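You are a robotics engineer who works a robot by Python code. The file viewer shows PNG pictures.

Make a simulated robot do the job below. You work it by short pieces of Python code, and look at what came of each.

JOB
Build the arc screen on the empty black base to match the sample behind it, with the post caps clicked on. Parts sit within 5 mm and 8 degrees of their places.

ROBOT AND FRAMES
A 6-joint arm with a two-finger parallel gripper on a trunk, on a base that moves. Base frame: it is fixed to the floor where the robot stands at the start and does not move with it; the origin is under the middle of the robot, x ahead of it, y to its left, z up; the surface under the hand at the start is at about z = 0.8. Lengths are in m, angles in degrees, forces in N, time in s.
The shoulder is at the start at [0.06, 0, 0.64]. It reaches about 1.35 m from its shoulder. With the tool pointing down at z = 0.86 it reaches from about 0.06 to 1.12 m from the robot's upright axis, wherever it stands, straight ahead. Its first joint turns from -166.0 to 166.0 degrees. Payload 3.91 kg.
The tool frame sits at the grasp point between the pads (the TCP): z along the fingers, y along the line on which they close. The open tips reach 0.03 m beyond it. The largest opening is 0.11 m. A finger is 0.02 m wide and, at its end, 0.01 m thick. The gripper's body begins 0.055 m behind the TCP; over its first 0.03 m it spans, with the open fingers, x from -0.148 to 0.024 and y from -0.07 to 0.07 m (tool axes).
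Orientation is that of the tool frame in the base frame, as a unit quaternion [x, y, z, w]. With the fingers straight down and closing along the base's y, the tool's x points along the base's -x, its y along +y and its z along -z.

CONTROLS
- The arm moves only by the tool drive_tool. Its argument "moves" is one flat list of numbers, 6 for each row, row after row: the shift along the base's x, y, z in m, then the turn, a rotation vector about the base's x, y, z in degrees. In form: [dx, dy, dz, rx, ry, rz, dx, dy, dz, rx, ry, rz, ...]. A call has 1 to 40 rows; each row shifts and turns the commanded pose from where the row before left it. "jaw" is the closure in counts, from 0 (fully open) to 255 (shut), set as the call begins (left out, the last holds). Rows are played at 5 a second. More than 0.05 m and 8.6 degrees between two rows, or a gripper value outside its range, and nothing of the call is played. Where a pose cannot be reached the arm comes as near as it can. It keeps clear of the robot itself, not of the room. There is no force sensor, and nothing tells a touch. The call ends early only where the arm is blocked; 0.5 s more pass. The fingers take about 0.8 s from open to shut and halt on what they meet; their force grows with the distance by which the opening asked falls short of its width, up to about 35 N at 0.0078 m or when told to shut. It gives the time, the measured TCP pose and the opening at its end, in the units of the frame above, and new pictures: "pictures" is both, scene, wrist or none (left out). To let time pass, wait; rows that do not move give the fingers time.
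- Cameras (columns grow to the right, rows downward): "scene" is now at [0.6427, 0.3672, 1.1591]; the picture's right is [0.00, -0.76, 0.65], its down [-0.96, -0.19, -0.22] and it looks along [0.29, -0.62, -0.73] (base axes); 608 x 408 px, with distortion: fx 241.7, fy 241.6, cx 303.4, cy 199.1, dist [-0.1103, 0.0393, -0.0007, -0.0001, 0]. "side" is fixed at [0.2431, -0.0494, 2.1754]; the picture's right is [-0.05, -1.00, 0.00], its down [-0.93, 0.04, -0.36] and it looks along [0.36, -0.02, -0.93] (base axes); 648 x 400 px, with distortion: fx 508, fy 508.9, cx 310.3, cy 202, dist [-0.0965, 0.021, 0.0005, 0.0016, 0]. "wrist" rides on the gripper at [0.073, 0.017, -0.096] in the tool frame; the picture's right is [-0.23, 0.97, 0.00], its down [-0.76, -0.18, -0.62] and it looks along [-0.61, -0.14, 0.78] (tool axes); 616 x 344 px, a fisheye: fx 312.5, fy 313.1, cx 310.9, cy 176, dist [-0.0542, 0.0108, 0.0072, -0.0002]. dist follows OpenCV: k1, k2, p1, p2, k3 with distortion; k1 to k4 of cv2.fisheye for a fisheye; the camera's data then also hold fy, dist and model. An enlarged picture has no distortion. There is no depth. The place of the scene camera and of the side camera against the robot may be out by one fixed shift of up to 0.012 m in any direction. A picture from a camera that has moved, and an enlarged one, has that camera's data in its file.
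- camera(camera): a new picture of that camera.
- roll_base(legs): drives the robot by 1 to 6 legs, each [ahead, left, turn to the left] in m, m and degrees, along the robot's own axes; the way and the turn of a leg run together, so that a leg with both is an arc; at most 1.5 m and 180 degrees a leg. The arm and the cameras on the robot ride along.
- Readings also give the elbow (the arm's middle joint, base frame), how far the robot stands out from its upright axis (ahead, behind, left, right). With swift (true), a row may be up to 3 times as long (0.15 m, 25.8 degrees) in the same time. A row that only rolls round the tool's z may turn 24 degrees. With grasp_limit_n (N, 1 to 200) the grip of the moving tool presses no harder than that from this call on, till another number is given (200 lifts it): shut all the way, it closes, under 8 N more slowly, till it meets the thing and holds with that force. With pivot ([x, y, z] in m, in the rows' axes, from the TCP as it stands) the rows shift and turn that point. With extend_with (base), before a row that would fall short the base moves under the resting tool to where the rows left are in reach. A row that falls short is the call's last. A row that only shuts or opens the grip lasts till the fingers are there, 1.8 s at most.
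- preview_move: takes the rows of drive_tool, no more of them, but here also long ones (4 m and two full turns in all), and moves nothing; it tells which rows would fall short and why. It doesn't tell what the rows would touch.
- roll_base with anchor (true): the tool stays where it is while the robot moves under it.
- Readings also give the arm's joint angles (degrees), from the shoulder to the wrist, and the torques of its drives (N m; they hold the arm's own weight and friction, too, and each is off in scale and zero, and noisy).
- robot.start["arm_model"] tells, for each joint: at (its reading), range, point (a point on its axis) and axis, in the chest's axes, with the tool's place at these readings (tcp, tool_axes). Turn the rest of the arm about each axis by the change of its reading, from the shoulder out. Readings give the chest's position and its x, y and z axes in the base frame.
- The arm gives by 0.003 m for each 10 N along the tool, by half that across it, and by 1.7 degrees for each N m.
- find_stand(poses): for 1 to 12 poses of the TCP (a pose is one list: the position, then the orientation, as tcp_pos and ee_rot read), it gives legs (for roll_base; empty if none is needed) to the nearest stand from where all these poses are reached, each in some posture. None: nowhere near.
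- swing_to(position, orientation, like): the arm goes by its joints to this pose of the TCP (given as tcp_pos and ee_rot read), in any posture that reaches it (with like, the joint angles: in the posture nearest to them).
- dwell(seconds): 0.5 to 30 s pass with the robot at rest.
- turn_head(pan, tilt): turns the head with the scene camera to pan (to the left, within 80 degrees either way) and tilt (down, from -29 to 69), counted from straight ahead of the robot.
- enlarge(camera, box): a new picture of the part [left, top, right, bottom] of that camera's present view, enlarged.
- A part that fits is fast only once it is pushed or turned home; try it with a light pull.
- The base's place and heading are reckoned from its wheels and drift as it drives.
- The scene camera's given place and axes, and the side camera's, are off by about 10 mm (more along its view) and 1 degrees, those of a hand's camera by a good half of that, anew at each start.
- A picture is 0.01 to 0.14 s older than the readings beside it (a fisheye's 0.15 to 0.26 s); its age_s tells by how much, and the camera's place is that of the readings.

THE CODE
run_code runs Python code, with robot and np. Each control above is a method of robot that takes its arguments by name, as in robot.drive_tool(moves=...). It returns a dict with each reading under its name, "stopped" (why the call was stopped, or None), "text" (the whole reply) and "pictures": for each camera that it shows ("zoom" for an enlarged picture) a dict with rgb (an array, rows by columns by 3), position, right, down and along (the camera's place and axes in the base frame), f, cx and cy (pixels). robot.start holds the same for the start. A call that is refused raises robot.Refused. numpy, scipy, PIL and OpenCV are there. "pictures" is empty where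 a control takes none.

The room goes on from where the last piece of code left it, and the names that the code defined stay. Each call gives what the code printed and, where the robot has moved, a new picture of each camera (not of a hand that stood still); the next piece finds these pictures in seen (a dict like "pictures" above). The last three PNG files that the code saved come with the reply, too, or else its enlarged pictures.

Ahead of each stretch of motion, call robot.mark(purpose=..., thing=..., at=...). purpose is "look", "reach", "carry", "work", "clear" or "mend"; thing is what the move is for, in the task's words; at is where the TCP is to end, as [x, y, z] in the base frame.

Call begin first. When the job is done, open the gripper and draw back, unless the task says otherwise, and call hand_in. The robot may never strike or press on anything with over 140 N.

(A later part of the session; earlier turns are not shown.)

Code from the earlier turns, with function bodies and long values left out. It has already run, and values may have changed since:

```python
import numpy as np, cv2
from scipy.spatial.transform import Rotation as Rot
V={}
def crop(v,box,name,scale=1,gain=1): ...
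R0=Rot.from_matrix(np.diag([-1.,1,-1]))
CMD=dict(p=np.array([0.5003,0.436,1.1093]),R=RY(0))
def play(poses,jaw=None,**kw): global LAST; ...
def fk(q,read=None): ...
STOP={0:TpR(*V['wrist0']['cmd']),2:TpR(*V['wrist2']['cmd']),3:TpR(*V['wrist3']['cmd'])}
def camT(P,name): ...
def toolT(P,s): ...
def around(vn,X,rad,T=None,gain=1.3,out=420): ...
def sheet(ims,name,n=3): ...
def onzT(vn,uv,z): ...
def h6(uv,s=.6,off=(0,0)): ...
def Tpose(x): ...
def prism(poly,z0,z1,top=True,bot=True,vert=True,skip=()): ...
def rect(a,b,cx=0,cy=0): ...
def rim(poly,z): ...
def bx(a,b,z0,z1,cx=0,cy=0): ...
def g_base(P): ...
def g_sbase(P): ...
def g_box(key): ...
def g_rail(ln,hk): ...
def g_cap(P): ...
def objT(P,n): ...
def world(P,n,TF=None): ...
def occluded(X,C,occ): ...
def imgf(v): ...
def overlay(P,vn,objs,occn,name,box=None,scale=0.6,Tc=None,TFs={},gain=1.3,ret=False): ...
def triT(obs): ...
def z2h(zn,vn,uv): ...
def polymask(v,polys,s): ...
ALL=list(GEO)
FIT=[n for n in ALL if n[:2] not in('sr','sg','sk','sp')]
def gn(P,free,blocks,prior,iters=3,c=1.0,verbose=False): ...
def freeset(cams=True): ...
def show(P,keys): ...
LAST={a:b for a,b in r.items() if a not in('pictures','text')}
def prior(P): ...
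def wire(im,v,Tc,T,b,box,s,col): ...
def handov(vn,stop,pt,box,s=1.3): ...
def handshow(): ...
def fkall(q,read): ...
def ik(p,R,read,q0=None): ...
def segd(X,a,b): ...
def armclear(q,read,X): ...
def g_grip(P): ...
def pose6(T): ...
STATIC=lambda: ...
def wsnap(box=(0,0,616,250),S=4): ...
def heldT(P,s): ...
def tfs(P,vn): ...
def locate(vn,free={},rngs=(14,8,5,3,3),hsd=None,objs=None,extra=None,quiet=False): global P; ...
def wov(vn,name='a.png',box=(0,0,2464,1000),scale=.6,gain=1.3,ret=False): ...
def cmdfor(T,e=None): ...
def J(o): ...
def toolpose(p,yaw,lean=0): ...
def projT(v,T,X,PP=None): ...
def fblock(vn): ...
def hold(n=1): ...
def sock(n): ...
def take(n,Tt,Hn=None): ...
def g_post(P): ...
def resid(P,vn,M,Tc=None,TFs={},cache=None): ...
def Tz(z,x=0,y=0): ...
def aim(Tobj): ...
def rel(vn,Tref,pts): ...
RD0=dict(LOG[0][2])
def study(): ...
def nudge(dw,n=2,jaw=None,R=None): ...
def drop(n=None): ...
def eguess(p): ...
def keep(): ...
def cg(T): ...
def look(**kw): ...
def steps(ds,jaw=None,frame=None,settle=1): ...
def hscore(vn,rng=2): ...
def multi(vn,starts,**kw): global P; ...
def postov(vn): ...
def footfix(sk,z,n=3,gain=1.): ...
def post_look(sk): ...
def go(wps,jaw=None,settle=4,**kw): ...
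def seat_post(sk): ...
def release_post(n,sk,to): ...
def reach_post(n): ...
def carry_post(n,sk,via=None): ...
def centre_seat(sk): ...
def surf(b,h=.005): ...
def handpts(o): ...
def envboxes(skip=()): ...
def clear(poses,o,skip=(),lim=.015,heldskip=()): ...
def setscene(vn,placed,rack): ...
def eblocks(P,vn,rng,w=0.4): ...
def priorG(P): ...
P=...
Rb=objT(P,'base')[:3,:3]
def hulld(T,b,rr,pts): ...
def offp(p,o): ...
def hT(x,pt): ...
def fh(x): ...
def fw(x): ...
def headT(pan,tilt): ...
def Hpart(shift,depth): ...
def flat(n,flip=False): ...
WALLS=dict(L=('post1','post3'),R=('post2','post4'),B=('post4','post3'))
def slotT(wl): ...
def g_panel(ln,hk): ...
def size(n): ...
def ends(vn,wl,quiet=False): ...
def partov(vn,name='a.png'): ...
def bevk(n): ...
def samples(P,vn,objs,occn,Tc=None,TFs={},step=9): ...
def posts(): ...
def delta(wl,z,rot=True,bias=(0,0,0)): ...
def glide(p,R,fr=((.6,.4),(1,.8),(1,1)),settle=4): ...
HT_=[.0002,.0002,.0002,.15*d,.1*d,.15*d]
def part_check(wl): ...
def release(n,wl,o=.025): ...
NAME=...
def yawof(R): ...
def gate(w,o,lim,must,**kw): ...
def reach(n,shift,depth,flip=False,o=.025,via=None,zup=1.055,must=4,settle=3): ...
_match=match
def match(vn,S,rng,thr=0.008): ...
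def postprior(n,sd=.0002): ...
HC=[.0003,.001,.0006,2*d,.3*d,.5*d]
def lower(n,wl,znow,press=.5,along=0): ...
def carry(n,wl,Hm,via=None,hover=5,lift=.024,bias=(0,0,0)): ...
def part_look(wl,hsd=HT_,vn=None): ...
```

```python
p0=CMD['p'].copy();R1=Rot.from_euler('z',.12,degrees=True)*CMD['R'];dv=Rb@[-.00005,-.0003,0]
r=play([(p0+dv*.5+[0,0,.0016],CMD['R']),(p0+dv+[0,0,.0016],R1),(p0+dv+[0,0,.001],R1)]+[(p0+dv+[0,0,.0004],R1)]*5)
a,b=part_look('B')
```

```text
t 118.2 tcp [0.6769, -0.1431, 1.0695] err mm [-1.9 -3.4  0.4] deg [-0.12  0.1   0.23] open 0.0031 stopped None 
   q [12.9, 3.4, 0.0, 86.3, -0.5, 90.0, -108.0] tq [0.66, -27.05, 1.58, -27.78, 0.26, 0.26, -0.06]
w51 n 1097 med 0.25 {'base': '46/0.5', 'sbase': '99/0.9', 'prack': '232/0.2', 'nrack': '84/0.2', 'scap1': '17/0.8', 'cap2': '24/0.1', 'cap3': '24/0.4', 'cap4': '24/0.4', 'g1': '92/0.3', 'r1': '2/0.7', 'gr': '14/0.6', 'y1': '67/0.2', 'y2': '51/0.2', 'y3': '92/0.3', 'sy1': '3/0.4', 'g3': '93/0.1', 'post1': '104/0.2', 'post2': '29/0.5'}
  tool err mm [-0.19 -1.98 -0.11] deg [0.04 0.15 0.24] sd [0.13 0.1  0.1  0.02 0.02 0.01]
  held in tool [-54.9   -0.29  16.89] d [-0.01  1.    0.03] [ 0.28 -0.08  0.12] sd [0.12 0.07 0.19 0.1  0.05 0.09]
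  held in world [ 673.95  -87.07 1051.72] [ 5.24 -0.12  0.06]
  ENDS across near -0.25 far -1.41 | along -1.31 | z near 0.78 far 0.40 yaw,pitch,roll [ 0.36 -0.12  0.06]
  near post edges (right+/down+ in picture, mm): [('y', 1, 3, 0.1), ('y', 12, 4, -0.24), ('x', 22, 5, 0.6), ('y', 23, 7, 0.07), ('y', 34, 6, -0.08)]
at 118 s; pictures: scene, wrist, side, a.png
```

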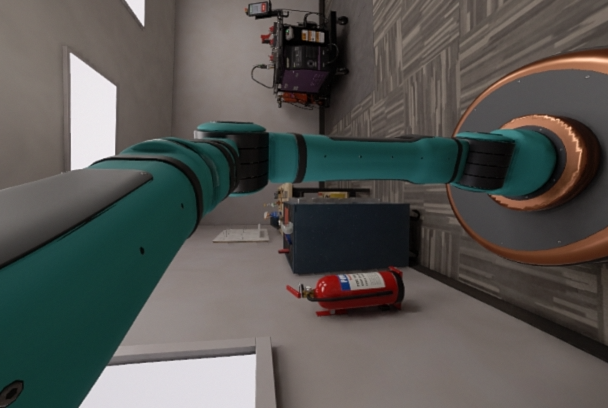

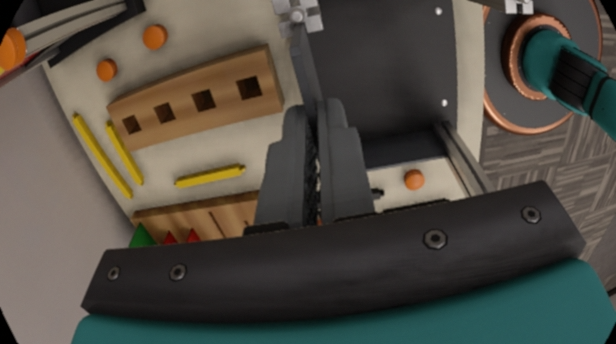

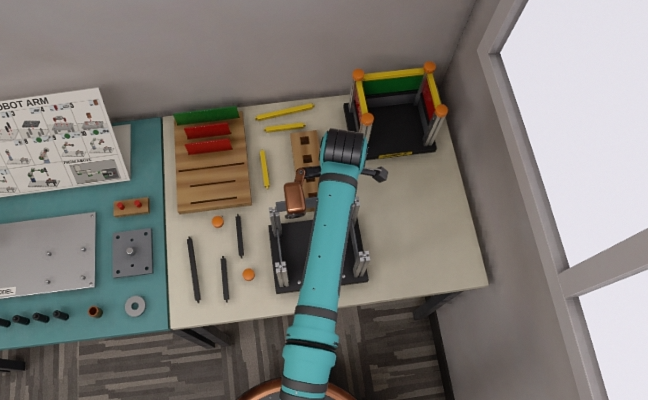

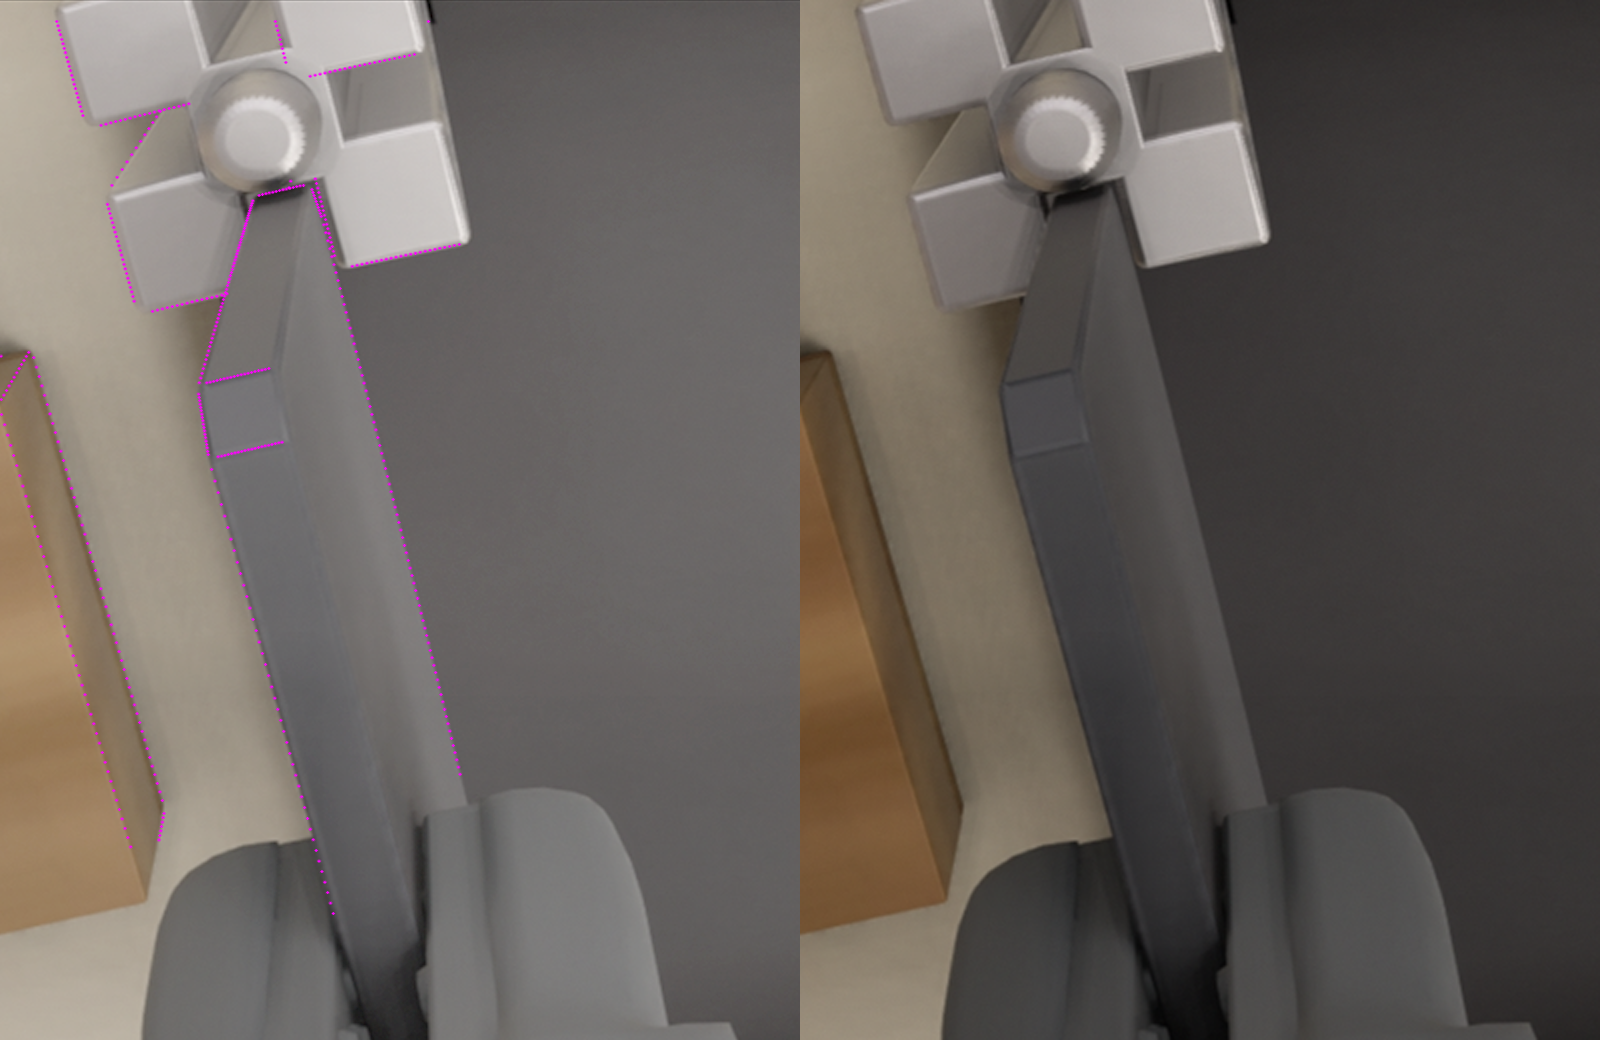

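```python
JI=[0,1,3,4,5,6]
def jac(q):
    a,M=fk(q,RD0);Jm=[]
    for i in JI:
        q2=np.array(q,float);q2[i]+=.01;b,N=fk(q2,RD0);Jm.append(np.r_[b-a,Rot.from_matrix(N@M.T).as_rotvec()]/.01)
    return np.array(Jm).T
prev=None
for s in sorted(STOP):
    if s<22: continue
    v=V['w%d'%s];q=ik(v['cmd'][0],v['cmd'][1],RD0,v['read']['joint angles']);dq=np.linalg.solve(jac(q),P['e_%d'%s])
    print(s,'t',v['read']['time_s'],'cmd step',(q-prev)[JI].round(2) if prev is not None else '','| vis',dq.round(2),'| enc',(np.array(v['read']['joint angles'])-q)[JI].round(2));prev=q
crop(V['w51'],[1060,0,1460,520],'a.png',.5)
```

```text
22 t 31.4 cmd step  | vis [ 0.12  0.23 -0.29 -0.04  0.41 -0.43] | enc [ 0.6  -0.25  0.12  0.14  0.08 -0.88]
23 t 32.4 cmd step [-0.13 -0.06  0.45 -0.   -0.38  0.13] | vis [ 0.17  0.1  -0.25  0.18  0.18 -0.52] | enc [ 0.53 -0.29  0.07  0.14  0.17 -0.81]
24 t 32.4 cmd step [0. 0. 0. 0. 0. 0.] | vis [ 0.13  0.09 -0.2   0.17  0.13 -0.47] | enc [ 0.53 -0.29  0.07  0.14  0.17 -0.81]
25 t 34.2 cmd step [ 0.14 -0.06  0.12  0.   -0.06 -0.14] | vis [ 0.06 -0.01 -0.06  0.07  0.   -0.22] | enc [ 0.59 -0.22  0.05  0.14  0.13 -0.77]
26 t 36.7 cmd step [-0.03  0.24  2.01  0.   -2.26  0.02] | vis [-0.07  0.08 -0.28 -0.14  0.39 -0.03] | enc [ 0.32 -0.07 -0.27 -0.17  0.69 -0.49]
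27 t 44.8 cmd step [-23.53   8.03 -10.84  -0.09   2.84  23.49] | vis [ 0.07 -0.   -0.14 -0.03  0.06 -0.23] | enc [ 0.34 -0.5   0.27 -0.07  0.04 -0.38]
28 t 46.3 cmd step [-0.11 -0.2   0.59 -0.   -0.39  0.11] | vis [ 0.02 -0.   -0.1  -0.06  0.03 -0.08] | enc [ 0.35 -0.5   0.18 -0.07  0.04 -0.39]
29 t 48.7 cmd step [ 0.07  0.24  2.03  0.   -2.27 -0.07] | vis [-0.01 -0.04 -0.21 -0.05  0.25 -0.03] | enc [ 0.28 -0.53  0.05 -0.07  0.3  -0.32]
30 t 57.3 cmd step [ 17.98   4.18  -7.52   0.16   3.44 -18.05] | vis [ 0.17  0.08 -0.28  0.23  0.2  -0.28] | enc [ 0.5  -0.41  0.07  0.17  0.16 -0.57]
31 t 58.8 cmd step [-0.01 -0.09  0.62  0.   -0.54  0.01] | vis [ 0.07  0.01 -0.13  0.2   0.12 -0.16] | enc [ 0.5  -0.53  0.25  0.17  0.1  -0.47]
32 t 59.9 cmd step [ 0.09  0.07 -0.12  0.    0.04 -0.09] | vis [ 0.02  0.02 -0.06  0.15  0.01 -0.01] | enc [ 0.42 -0.4   0.16  0.17  0.06 -0.39]
33 t 62.4 cmd step [-0.02  0.14  2.05  0.   -2.19  0.02] | vis [ 0.03 -0.08 -0.13  0.11  0.13 -0.01] | enc [ 0.44 -0.54  0.12  0.07  0.14 -0.4 ]
34 t 65.6 cmd step [ -5.29  -1.53  -9.12  -0.18  10.82 -24.78] | vis [-0.04 -0.01 -0.06 -0.08  0.06  0.26] | enc [ 0.22 -0.51  0.13 -0.15  0.12 -0.02]
35 t 70.0 cmd step [-24.62  10.85   6.88   0.01 -17.7  -35.28] | vis [ 0.03  0.04 -0.   -0.    0.06  0.21] | enc [ 0.35 -0.66  0.46 -0.06  0.02 -0.04]
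36 t 75.2 cmd step [ 12.55 -22.63   5.73  -0.11  16.85  77.46] | vis [ 0.19  0.1  -0.15  0.12  0.12 -0.13] | enc [ 0.5  -0.33  0.03  0.05  0.37 -0.4 ]
37 t 76.7 cmd step [-0.12 -0.18  0.56 -0.   -0.38  0.1 ] | vis [ 0.12  0.05 -0.04  0.1   0.03 -0.05] | enc [ 0.42 -0.35  0.07  0.05  0.25 -0.3 ]
38 t 78.0 cmd step [ 0.02 -0.01  0.49  0.   -0.48 -0.01] | vis [ 0.12  0.04 -0.09  0.1   0.09 -0.05] | enc [ 0.41 -0.34  0.07  0.05  0.33 -0.39]
39 t 80.7 cmd step [  0.02   1.11  14.94  -0.01 -16.05   0.03] | vis [ 0.05  0.05 -0.07  0.1   0.1   0.01] | enc [ 0.39 -0.35  0.13  0.06  0.28 -0.32]
40 t 82.2 cmd step [ 0.    0.33  1.23 -0.   -1.56  0.  ] | vis [ 0.13 -0.   -0.14  0.11  0.21 -0.1 ] | enc [ 0.39 -0.38 -0.    0.06  0.34 -0.32]
41 t 87.8 cmd step [-11.92  26.28 -29.89   0.1    3.57 -78.28] | vis [ 0.02 -0.03  0.01  0.3   0.09  0.1 ] | enc [ 0.21 -0.76  0.59  0.26 -0.13 -0.14]
42 t 94.2 cmd step [ 32.7  -22.48   7.52  -0.04  15.04  57.37] | vis [ 0.36  0.27 -0.23  0.23 -0.04 -0.5 ] | enc [ 0.7  -0.07 -0.03  0.19  0.13 -0.81]
43 t 95.7 cmd step [-0.11 -0.43  0.73  0.16 -0.64  0.46] | vis [ 0.16  0.2  -0.12  0.28 -0.07 -0.18] | enc [ 0.61 -0.14  0.04  0.24  0.07 -0.57]
44 t 97.0 cmd step [ 0.19  0.07 -0.02  0.   -0.05 -0.24] | vis [ 0.19  0.1  -0.02  0.29 -0.08 -0.14] | enc [ 0.63 -0.21  0.05  0.23  0.12 -0.52]
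45 t 98.7 cmd step [-0.09  0.05  0.43 -0.   -0.48  0.09] | vis [ 0.18  0.09  0.03  0.29 -0.09 -0.15] | enc [ 0.61 -0.26  0.12  0.23  0.1  -0.61]
46 t 101.6 cmd step [ -0.     1.39  15.99   0.01 -17.38  -0.02] | vis [ 0.16  0.03 -0.03  0.29 -0.02 -0.25] | enc [ 0.42 -0.34  0.13  0.13  0.18 -0.49]
47 t 108.0 cmd step [-30.14  26.26 -31.77  -0.33   5.78 -60.08] | vis [-0.15 -0.13  0.16 -0.11  0.1   0.16] | enc [ 0.16 -0.91  0.8  -0.04 -0.1  -0.22]
48 t 114.0 cmd step [ 22.86 -20.43   7.23   0.26  13.26 -23.  ] | vis [ 0.3   0.14 -0.22  0.17  0.16 -0.36] | enc [ 0.49 -0.38  0.18  0.1   0.04 -0.52]
49 t 115.4 cmd step [-0.19 -0.15  0.56 -0.48 -0.55  0.53] | vis [ 0.15  0.07 -0.11  0.08  0.14 -0.04] | enc [ 0.48 -0.43  0.22  0.08  0.09 -0.34]
50 t 116.5 cmd step [ 0.01  0.05 -0.03  0.   -0.01 -0.04] | vis [ 0.09  0.11 -0.12  0.09  0.11  0.05] | enc [ 0.37 -0.38  0.15  0.08  0.11 -0.21]
51 t 118.2 cmd step [ 0.03  0.01 -0.05  0.    0.04 -0.15] | vis [ 0.18  0.08 -0.08  0.01  0.15 -0.43] | enc [ 0.44 -0.48  0.2  -0.02  0.16 -0.66]
at 118 s; pictures: a.png
```

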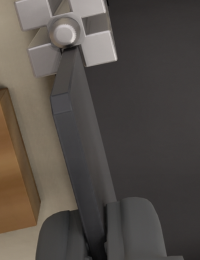

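```python
rows=[]
for s in sorted(STOP):
    if s<11: continue
    T=toolT(P,s);c=STOP[s];Rt=Rot.from_matrix(T[:3,:3])*R0.inv();Rc=Rot.from_matrix(c[:3,:3])*R0.inv()
    rd=V['w%d'%s]['read'];Rr=Rot.from_quat(rd['ee_rot'])*R0.inv()
    print(s,'cmd',(c[:3,3]*1000).round(2),'true',(T[:3,3]*1000).round(2),'| ZYX cmd',Rc.as_euler('ZYX',degrees=True).round(2),'true',Rt.as_euler('ZYX',degrees=True).round(2),'read',Rr.as_euler('ZYX',degrees=True).round(2))
    rows.append(np.r_[s,c[:3,3]*1000,P['e_%d'%s][:3]*1000])
rows=np.array(rows);ok=~np.isin(rows[:,0],[13,17,18,20,21,26,29,33,40,42,48])
for k in range(3):
    best=[]
    for qn in (.5,.7,.8,.9,1,1.1,1.2,1.5,2):
        for ph in np.arange(0,1,.02):
            c=rows[ok,1+k];saw=(np.round(c/qn+ph)-(c/qn+ph))*qn;A=np.c_[np.ones(ok.sum()),rows[ok,1]/100,rows[ok,2]/100];y=rows[ok,4+k]-saw
            best.append((np.std(y-A@np.linalg.lstsq(A,y,rcond=None)[0]),qn,ph))
    y=rows[ok,4+k];print('xyz'[k],'raw',np.std(y-A@np.linalg.lstsq(A,y,rcond=None)[0]).round(3),np.round(sorted(best)[:4],3).tolist())
crop(V['w51'],[1060,0,1460,520],'a.png',.3)
```

```text
11 cmd [ 765.  -83. 1090.] true [ 764.96  -83.15 1089.01] | ZYX cmd [5. 0. 0.] true [ 4.89  0.07 -0.09] read [ 4.81  0.12 -0.11]
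12 cmd [761.31 -88.6  973.38] true [761.51 -87.46 972.43] | ZYX cmd [ 5.12 -0.03  0.04] true [ 4.89 -0.14 -0.06] read [ 4.93 -0.22 -0.12]
13 cmd [ 527.03    1.3  1009.11] true [ 526.58    0.85 1014.71] | ZYX cmd [5.02 0.13 0.02] true [5.17 0.18 0.23] read [5.16 0.22 0.24]
14 cmd [526.77   2.48 988.88] true [527.08   2.34 991.18] | ZYX cmd [ 4.82 -0.29 -0.08] true [ 5.18 -0.14  0.3 ] read [ 5.16 -0.01  0.11]
15 cmd [526.37   1.68 989.18] true [526.05   1.   991.23] | ZYX cmd [ 4.82 -0.29 -0.08] true [ 5.19 -0.2   0.3 ] read [ 5.16 -0.12  0.11]
16 cmd [526.68   2.16 986.18] true [526.48   2.21 987.16] | ZYX cmd [ 4.82 -0.29 -0.08] true [ 5.06 -0.2   0.17] read [ 5.16 -0.12  0.22]
17 cmd [526.26   2.32 966.18] true [526.46   1.83 971.84] | ZYX cmd [ 4.82 -0.29 -0.08] true [ 5.17 -0.19  0.23] read [ 5.16 -0.23  0.1 ]
18 cmd [526.26   2.32 971.98] true [527.06   1.75 971.93] | ZYX cmd [ 4.82 -0.29 -0.08] true [ 5.18 -0.03  0.27] read [ 5.16 -0.12  0.22]
19 cmd [526.26   2.32 974.48] true [526.74   1.89 974.91] | ZYX cmd [ 4.82 -0.29 -0.08] true [ 5.18 -0.19  0.25] read [ 5.16 -0.12  0.11]
20 cmd [525.96   2.3  961.98] true [525.9    1.75 971.83] | ZYX cmd [ 4.82 -0.29 -0.08] true [ 5.15 -0.32  0.24] read [ 5.04 -0.23  0.1 ]
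21 cmd [820.87 -84.04 973.55] true [820.86 -83.87 976.66] | ZYX cmd [4.88 0.06 0.04] true [ 5.   -0.01  0.07] read [5.04 0.11 0.01]
22 cmd [ 543.16 -197.11  996.71] true [ 543.8  -198.73  997.43] | ZYX cmd [ 4.81 -0.32 -0.05] true [5.12 0.   0.07] read [ 5.04 -0.23  0.1 ]
23 cmd [ 542.81 -195.67  993.01] true [ 543.47 -196.92  994.48] | ZYX cmd [ 4.81 -0.32 -0.05] true [ 5.12 -0.37  0.13] read [ 5.04 -0.23 -0.01]
24 cmd [ 542.81 -195.67  993.01] true [ 543.47 -196.56  994.03] | ZYX cmd [ 4.81 -0.32 -0.05] true [ 5.12 -0.37  0.11] read [ 5.04 -0.23 -0.01]
25 cmd [ 541.68 -196.61  992.4 ] true [ 541.75 -196.9   993.04] | ZYX cmd [ 4.81 -0.32 -0.05] true [ 4.96 -0.41 -0.01] read [ 5.04 -0.23 -0.01]
26 cmd [ 542.41 -196.62  970.96] true [ 542.81 -196.61  972.97] | ZYX cmd [ 4.81 -0.32 -0.05] true [ 4.93 -0.1  -0.09] read [ 4.93  0.12 -0.11]
27 cmd [665.66  14.09 995.86] true [666.04  13.26 997.22] | ZYX cmd [ 4.86 -0.29  0.01] true [ 5.02 -0.38 -0.03] read [ 4.93 -0.46 -0.02]
28 cmd [663.36  15.16 992.3 ] true [663.65  14.7  993.23] | ZYX cmd [ 4.86 -0.29  0.01] true [ 4.92 -0.35 -0.06] read [ 4.93 -0.46 -0.02]
29 cmd [664.01  14.42 970.41] true [663.86  14.33 972.82] | ZYX cmd [ 4.86 -0.29  0.01] true [ 4.91 -0.29 -0.05] read [ 4.93 -0.22 -0.12]
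30 cmd [ 682.53 -185.12  996.4 ] true [ 683.11 -186.47  998.2 ] | ZYX cmd [ 4.91 -0.23  0.09] true [ 4.99 -0.31  0.3 ] read [ 4.93 -0.35  0.1 ]
31 cmd [ 681.47 -184.71  991.42] true [ 681.62 -184.89  992.54] | ZYX cmd [ 4.91 -0.23  0.09] true [ 4.97 -0.3   0.28] read [ 4.93 -0.35  0.1 ]
32 cmd [ 681.92 -185.87  991.72] true [ 682.3  -185.66  992.09] | ZYX cmd [ 4.91 -0.23  0.09] true [ 4.87 -0.31  0.22] read [ 4.93 -0.35  0.1 ]
33 cmd [ 681.89 -185.6   970.59] true [ 681.56 -185.48  972.74] | ZYX cmd [ 4.91 -0.23  0.09] true [ 4.86 -0.34  0.17] read [ 4.93 -0.35  0.1 ]
34 cmd [ 680. -125. 1075.] true [ 679.91 -124.83 1075.66] | ZYX cmd [35.  0.  0.] true [34.78  0.05 -0.06] read [34.69  0.18 -0.18]
35 cmd [771.57 167.69 879.7 ] true [771.62 167.36 879.18] | ZYX cmd [94.91 -0.02  0.  ] true [94.68 -0.    0.1 ] read [94.78  0.16  0.01]
36 cmd [ 571.06    5.46 1072.37] true [ 571.77    4.17 1072.94] | ZYX cmd [ 4.89 -0.03 -0.1 ] true [4.83 0.03 0.02] read [ 4.81  0.   -0.11]
37 cmd [ 569.49    6.54 1068.58] true [ 569.9     5.87 1068.5 ] | ZYX cmd [ 4.91 -0.03 -0.1 ] true [4.84 0.   0.  ] read [ 4.81  0.   -0.11]
38 cmd [ 569.7     6.4  1063.98] true [ 569.98    5.72 1064.45] | ZYX cmd [ 4.91 -0.03 -0.1 ] true [4.84 0.01 0.01] read [ 4.81  0.   -0.11]
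39 cmd [569.7    6.4  911.67] true [569.96   6.29 911.82] | ZYX cmd [ 4.91 -0.03 -0.1 ] true [4.82 0.06 0.  ] read [ 4.81  0.   -0.11]
40 cmd [569.7    6.4  897.27] true [569.8    5.61 898.63] | ZYX cmd [ 4.91 -0.03 -0.1 ] true [4.85 0.03 0.01] read [ 4.81  0.   -0.11]
41 cmd [823.19 172.35 880.17] true [822.56 172.97 880.48] | ZYX cmd [95.08 -0.01 -0.08] true [94.88 -0.29  0.02] read [94.94 -0.15 -0.17]
42 cmd [ 589.41 -193.16 1073.99] true [ 591.13 -196.69 1073.53] | ZYX cmd [ 4.99  0.04 -0.04] true [ 5.13 -0.06  0.17] read [ 5.16 -0.01  0.11]
43 cmd [ 587.15 -190.61 1071.22] true [ 588.87 -191.86 1070.45] | ZYX cmd [ 4.64 -0.33 -0.03] true [ 4.66 -0.44  0.23] read [ 4.81 -0.35  0.1 ]
44 cmd [ 587.21 -192.59 1070.72] true [ 587.94 -193.73 1069.94] | ZYX cmd [ 4.69 -0.33 -0.03] true [ 4.64 -0.45  0.23] read [ 4.81 -0.35  0.1 ]
45 cmd [ 588.27 -192.05 1066.12] true [ 588.84 -193.07 1064.98] | ZYX cmd [ 4.69 -0.33 -0.03] true [ 4.66 -0.43  0.24] read [ 4.81 -0.35  0.1 ]
46 cmd [ 588.67 -192.01  900.32] true [ 588.86 -192.71  900.31] | ZYX cmd [ 4.69 -0.33 -0.03] true [ 4.69 -0.46  0.2 ] read [ 4.81 -0.34 -0.01]
47 cmd [877.98 146.1  879.14] true [876.   147.51 879.49] | ZYX cmd [94.99  0.19 -0.09] true [95.    0.3   0.03] read [95.11  0.25 -0.07]
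48 cmd [ 678.92 -139.68 1072.55] true [ 679.4  -142.54 1073.11] | ZYX cmd [95.07 -0.05 -0.01] true [95.13 -0.23  0.02] read [95.11 -0.16 -0.01]
49 cmd [ 678.34 -139.21 1068.92] true [ 678.36 -140.56 1069.2 ] | ZYX cmd [94.73  0.46 -0.01] true [94.62  0.34  0.07] read [94.62  0.49  0.02]
50 cmd [ 678.8  -139.37 1068.72] true [ 679.44 -140.17 1068.58] | ZYX cmd [94.76  0.46 -0.01] true [94.63  0.34  0.07] read [94.62  0.49  0.02]
51 cmd [ 678.78 -139.67 1069.12] true [ 678.59 -141.65 1069.  ] | ZYX cmd [94.88  0.46 -0.01] true [95.12  0.4   0.13] read [95.11  0.56  0.11]
x raw 0.433 [[0.399, 0.5, 0.44], [0.399, 0.5, 0.46], [0.399, 0.5, 0.48], [0.399, 0.5, 0.5]]
y raw 0.599 [[0.511, 1.2, 0.72], [0.511, 1.2, 0.74], [0.534, 0.9, 0.12], [0.534, 0.9, 0.16]]
z raw 0.802 [[0.731, 1.5, 0.56], [0.754, 1.5, 0.6], [0.754, 1.5, 0.62], [0.754, 1.5, 0.64]]
at 118 s; pictures: a.png
```

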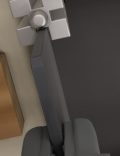

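```python
def seq(rows,settle=4):
    """rows: (dx,dy,dz mm, rx,ry,rz deg) in base axes"""
    p,R=CMD['p'].copy(),CMD['R'];out=[]
    for x in rows:
        p=p+np.array(x[:3])/1000;R=Rot.from_rotvec(x[3:],degrees=True)*R;out.append((p.copy(),R))
    return play(out+[out[-1]]*settle)
r=seq([(-.3,0,0,.5,0,0),(0,0,0,.5,0,0),(0,0,-1,0,0,0),(0,0,0,0,0,0),(0,0,0,0,0,-.25)])
a,b=part_look('B')
```

```text
t 120.1 tcp [0.6771, -0.1417, 1.0678] err mm [-1.4 -2.  -0.3] deg [0.02 0.15 0.48] open 0.0031 stopped None 
   q [13.2, 3.5, 0.0, 86.3, 0.5, 90.2, -108.3] tq [0.21, -26.87, 1.94, -28.26, 0.28, 0.05, 0.0]
w52 n 1107 med 0.27 {'base': '45/0.5', 'sbase': '98/1.0', 'prack': '238/0.2', 'nrack': '83/0.2', 'scap1': '16/1.1', 'cap2': '24/0.1', 'cap3': '24/0.3', 'cap4': '24/0.6', 'g1': '94/0.3', 'r1': '4/0.7', 'r2': '4/1.3', 'gr': '16/0.5', 'y1': '68/0.2', 'y2': '51/0.2', 'y3': '93/0.4', 'sy1': '1/1.2', 'g3': '93/0.1', 'post1': '106/0.2', 'post2': '25/0.6'}
  tool err mm [ 0.08 -1.51 -0.41] deg [0.08 0.25 0.5 ] sd [0.13 0.11 0.1  0.02 0.02 0.01]
  held in tool [-54.89  -0.29  16.89] d [-0.01  1.    0.03] [ 0.28 -0.07  0.12] sd [0.12 0.07 0.19 0.1  0.05 0.09]
  held in world [ 673.87  -86.3  1051.42] [5.25 0.92 0.08]
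  ENDS across near -0.28 far -1.46 | along 0.55 | z near -1.16 far 1.75 yaw,pitch,roll [0.37 0.92 0.08]
  near post edges (right+/down+ in picture, mm): [('y', 1, 4, 0.07), ('x', 22, 5, 0.59), ('y', 23, 7, 0.04), ('y', 34, 6, -0.11)]
at 120 s; pictures: scene, wrist, side, a.png
```

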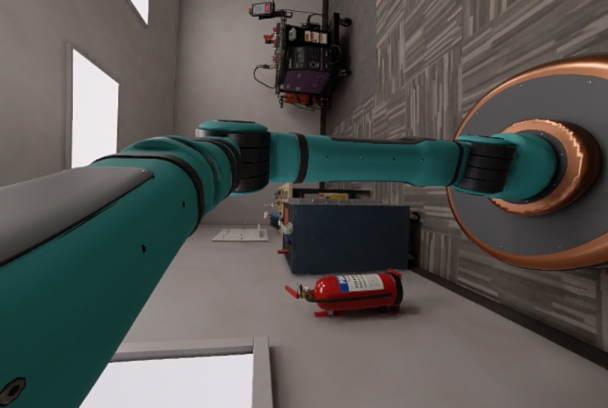

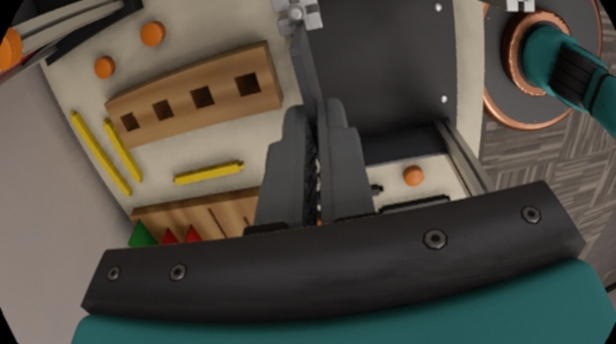

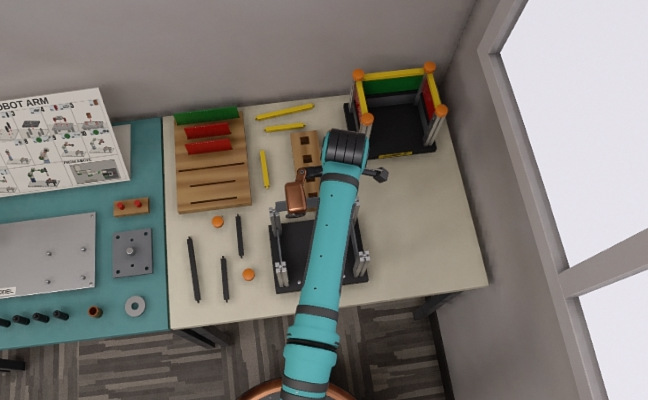

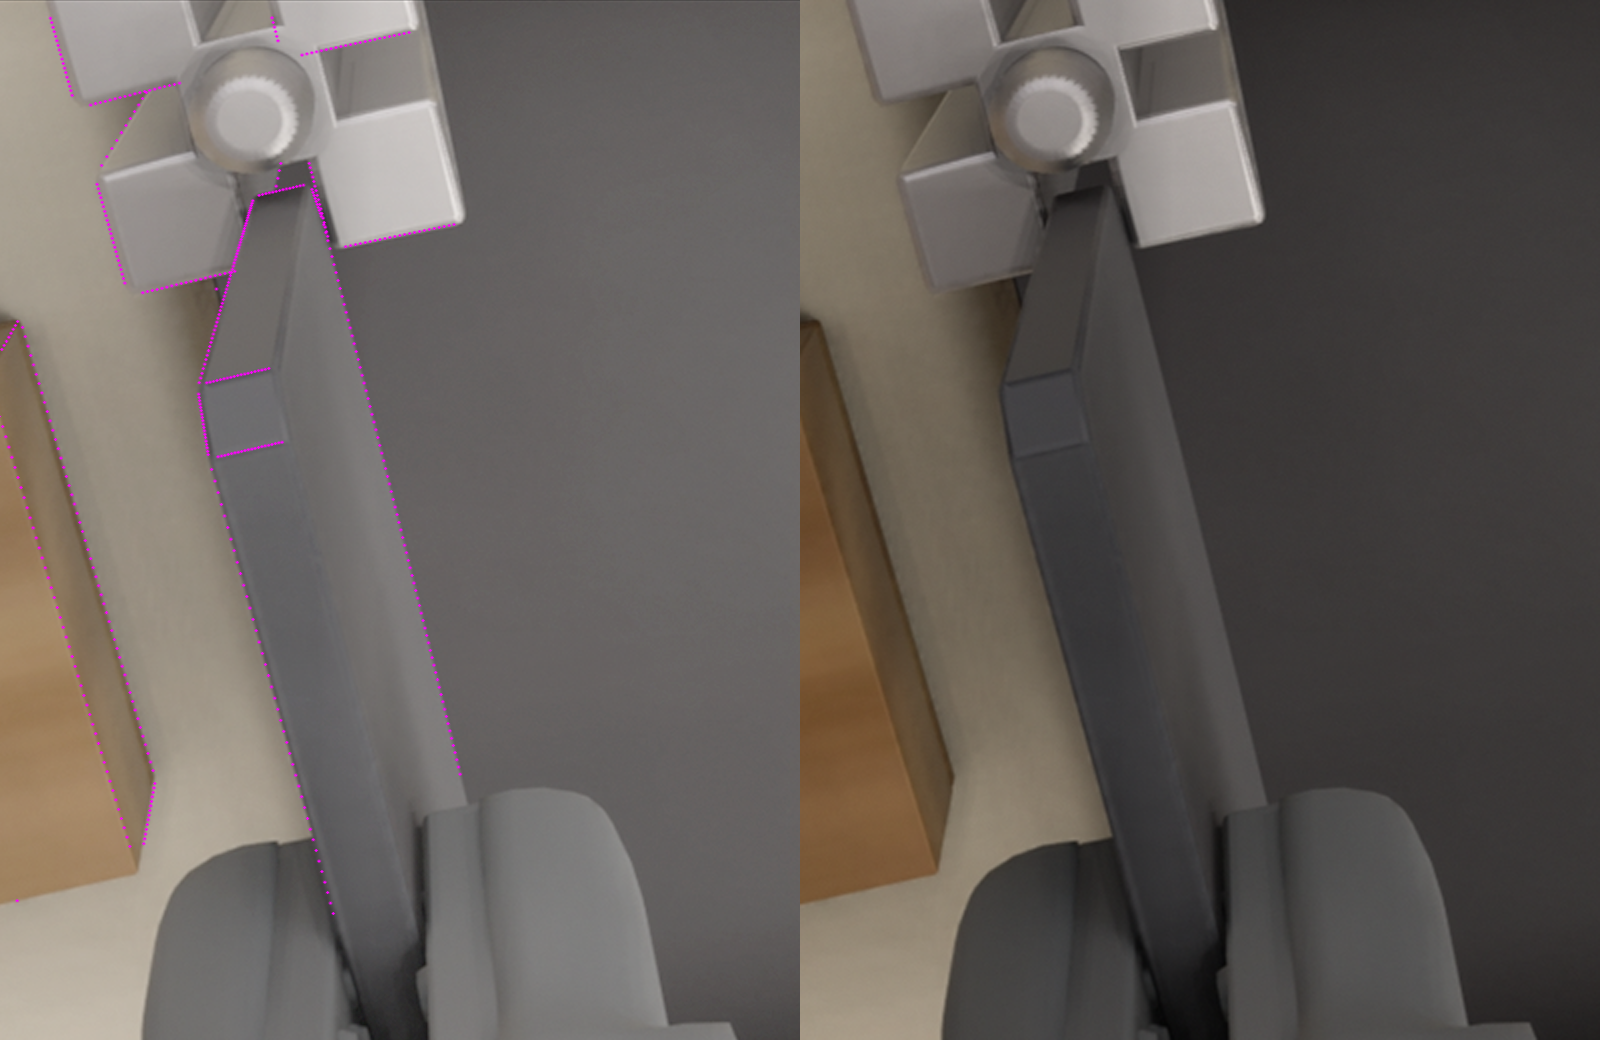

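```python
r=seq([(0,0,0,0,0,-.25)])
a,b=part_look('B')
```

```text
t 121.2 tcp [0.6771, -0.1415, 1.0682] err mm [-1.4 -1.8  0.1] deg [-0.15  0.31  0.24] open 0.0031 stopped None 
   q [13.1, 3.5, 0.0, 86.3, 0.4, 90.3, -107.7] tq [0.46, -26.54, 1.98, -27.94, 0.25, 0.14, -0.05]
w53 n 1103 med 0.26 {'base': '46/0.5', 'sbase': '100/0.9', 'prack': '237/0.2', 'nrack': '83/0.2', 'scap1': '16/1.0', 'cap2': '24/0.1', 'cap3': '24/0.3', 'cap4': '24/0.5', 'g1': '94/0.4', 'r1': '4/0.8', 'r2': '2/1.4', 'gr': '15/0.6', 'y1': '68/0.2', 'y2': '50/0.2', 'y3': '93/0.3', 'sy1': '2/0.8', 'g3': '92/0.1', 'post1': '108/0.2', 'post2': '21/0.6'}
  tool err mm [ 0.09 -1.23 -0.06] deg [-0.01  0.31  0.25] sd [0.13 0.11 0.1  0.02 0.02 0.01]
  held in tool [-54.88  -0.28  16.89] d [-0.02  0.99  0.03] [ 0.27 -0.07  0.12] sd [0.12 0.07 0.19 0.1  0.05 0.09]
  held in world [ 674.35  -86.02 1051.7 ] [4.75 0.82 0.14]
  ENDS across near -0.63 far -0.22 | along 0.70 | z near -0.73 far 1.88 yaw,pitch,roll [-0.13  0.82  0.14]
  near post edges (right+/down+ in picture, mm): [('y', 1, 4, 0.07), ('x', 8, 3, 0.05), ('y', 12, 3, -0.46), ('x', 22, 5, 0.56), ('y', 23, 7, 0.05), ('y', 34, 6, -0.1)]
at 121 s; pictures: scene, wrist, side, a.png
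```

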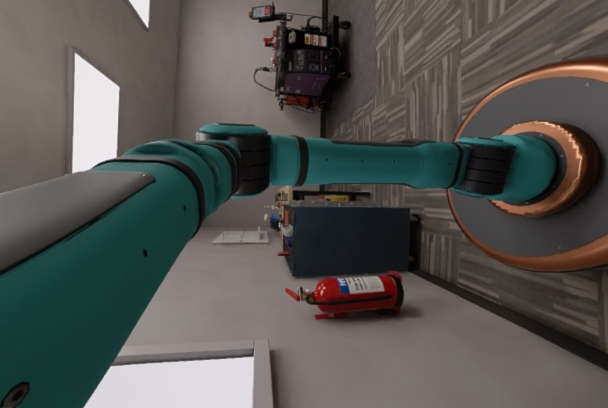

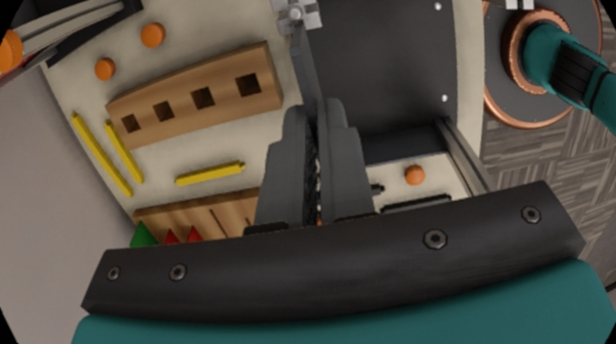

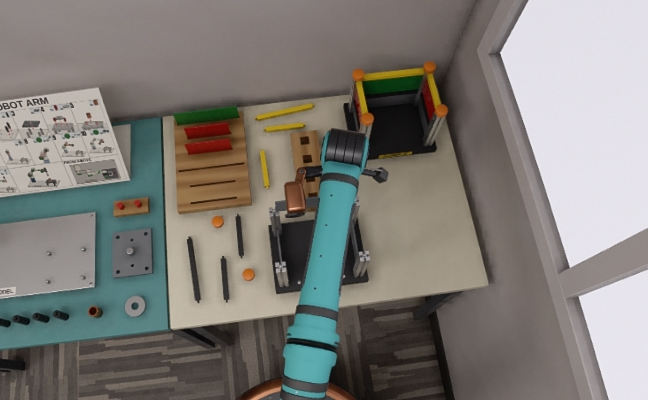

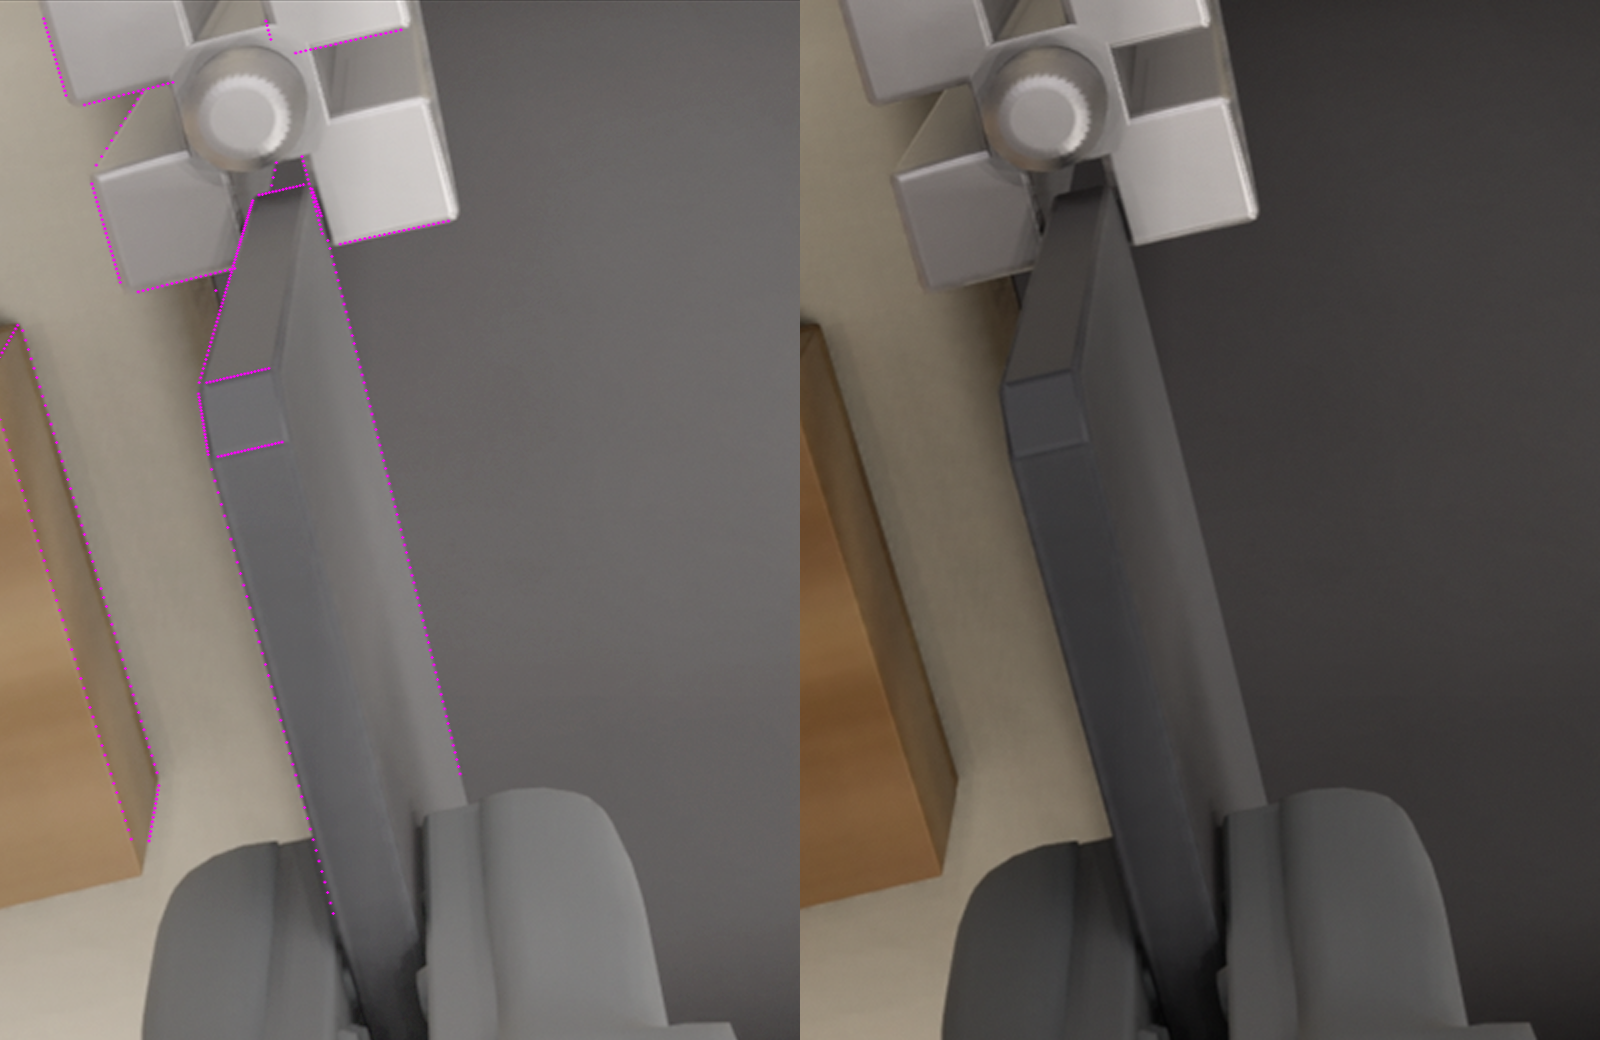

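```python
import inspect
print(np.round(LAST['joint torques'],1))
robot.mark(purpose='carry',thing=NAME['g3'],at=list(CMD['p']-[0,0,.11]))
r=seq([(0,0,-4,0,0,0),(0,0,-1.5,0,0,0)],settle=4)
print(np.round(LAST['joint torques'],1))
a,b=part_look('B',hsd=HC)
```

```text
[  0.5 -26.5   2.  -27.9   0.2   0.1  -0. ]
t 122.5 tcp [0.6773, -0.1421, 1.0636] err mm [-1.2 -2.4  1. ] deg [-0.15  0.31  0.24] open 0.0031 stopped None 
   q [13.1, 3.6, 0.0, 86.8, 0.3, 89.7, -107.7] tq [0.58, -26.26, 2.25, -27.64, 0.36, 0.14, -0.04]
[  0.6 -26.3   2.2 -27.6   0.4   0.1  -0. ]
w54 n 1099 med 0.27 {'base': '46/0.5', 'sbase': '101/0.8', 'prack': '235/0.3', 'nrack': '82/0.2', 'scap1': '14/0.8', 'cap2': '24/0.1', 'cap3': '24/0.4', 'cap4': '24/0.5', 'g1': '97/0.3', 'r1': '2/0.4', 'r2': '1/1.4', 'gr': '12/0.6', 'y1': '70/0.2', 'y2': '51/0.2', 'y3': '94/0.3', 'g3': '93/0.1', 'post1': '105/0.2', 'post2': '24/0.6'}
  tool err mm [ 1.13 -0.71 -0.17] deg [-0.04  0.31  0.28] sd [0.13 0.11 0.1  0.02 0.02 0.01]
  held in tool [-55.04  -0.23  16.95] d [-0.07  1.15 -0.03] [ 0.03 -0.09  0.14] sd [0.18 0.14 0.58 0.16 0.07 0.12]
  held in world [ 675.29  -85.36 1046.  ] [4.8  0.55 0.13]
  ENDS across near 0.45 far 0.70 | along 1.00 | z near -6.01 far -4.26 yaw,pitch,roll [-0.08  0.55  0.13]
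  near post edges (right+/down+ in picture, mm): [('y', 1, 3, 0.09), ('x', 22, 5, 0.52), ('y', 23, 7, 0.06), ('y', 34, 6, -0.1)]
at 123 s; pictures: scene, wrist, side, a.png
```

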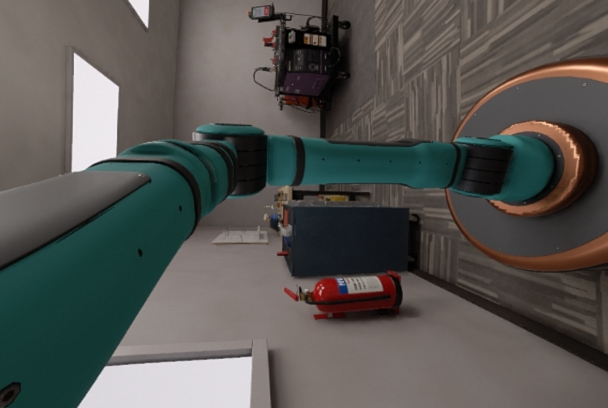

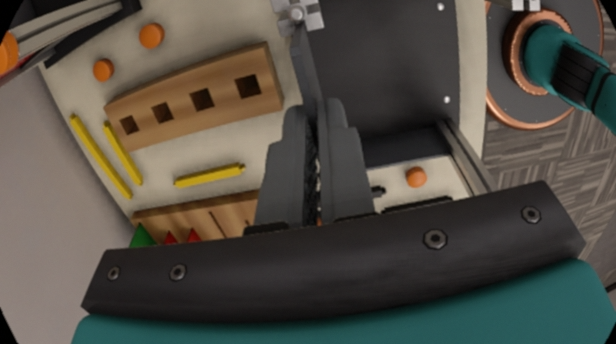

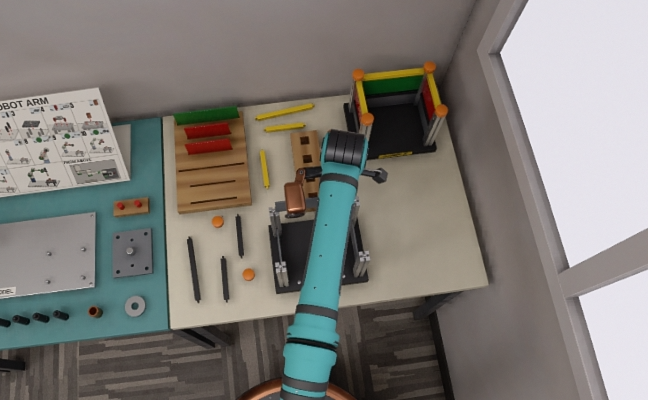

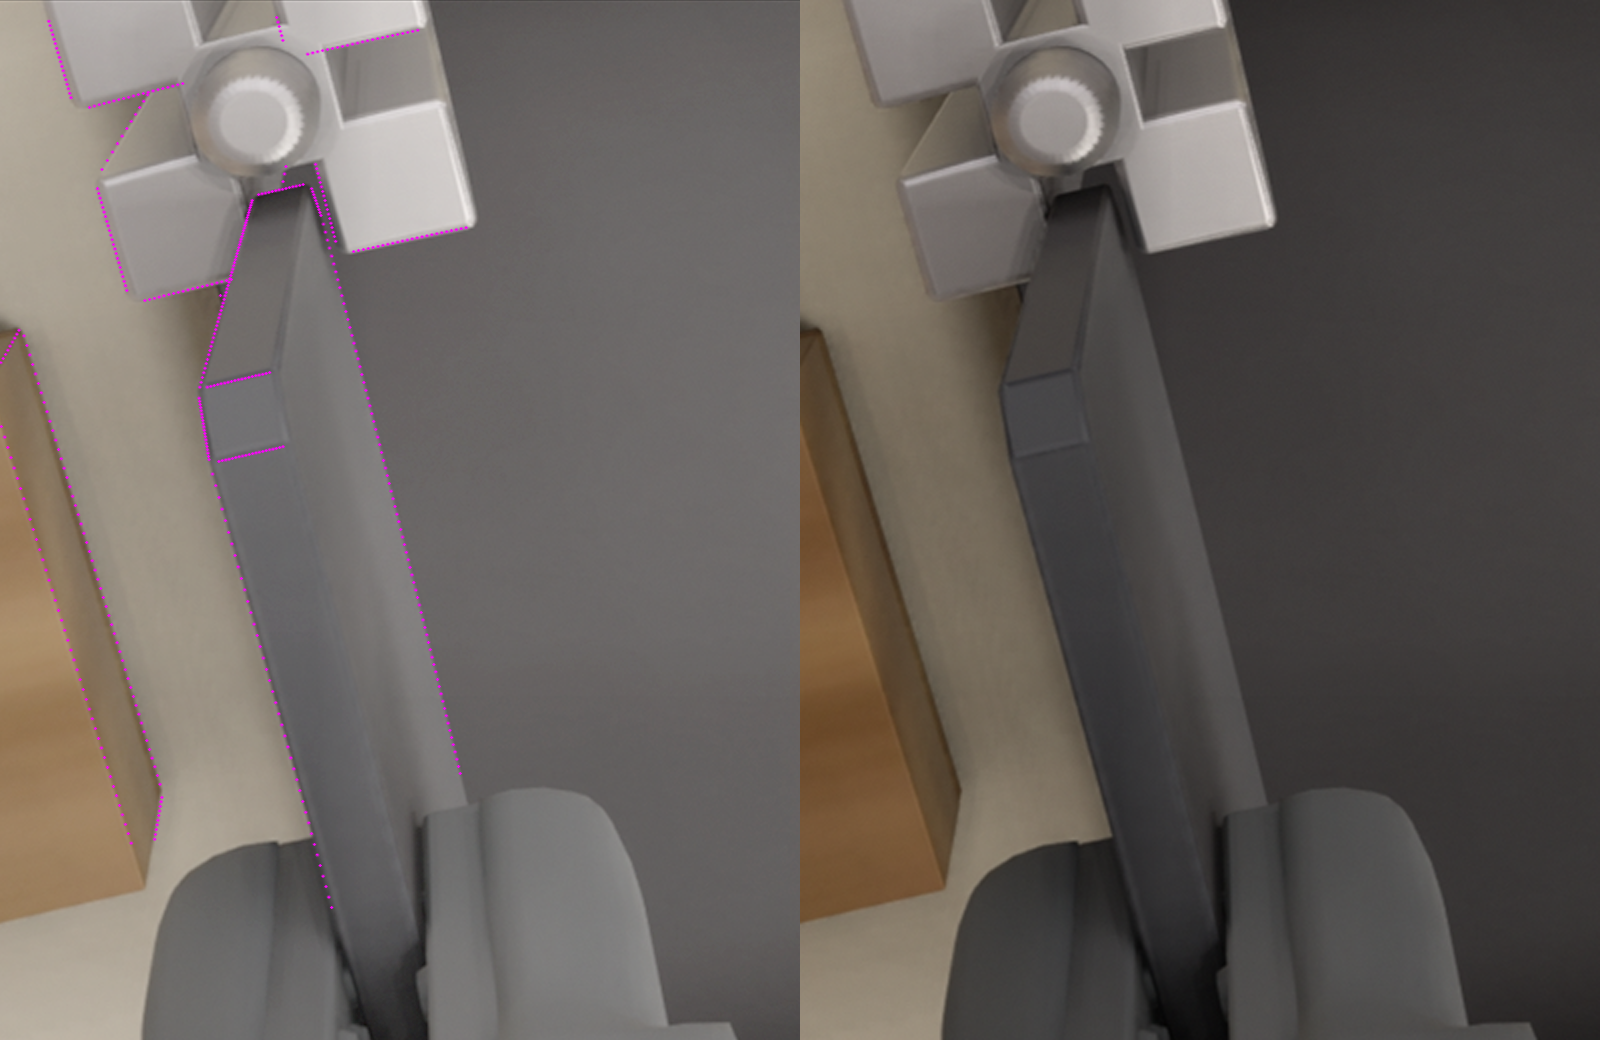

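```python
from PIL import Image
z=robot.enlarge(camera='side',box=[255,185,335,245])['pictures']['zoom']['rgb'];Image.fromarray(z).resize((1296,972),Image.BICUBIC).save('a.png')
```

```text
at 123 s; pictures: a.png
```

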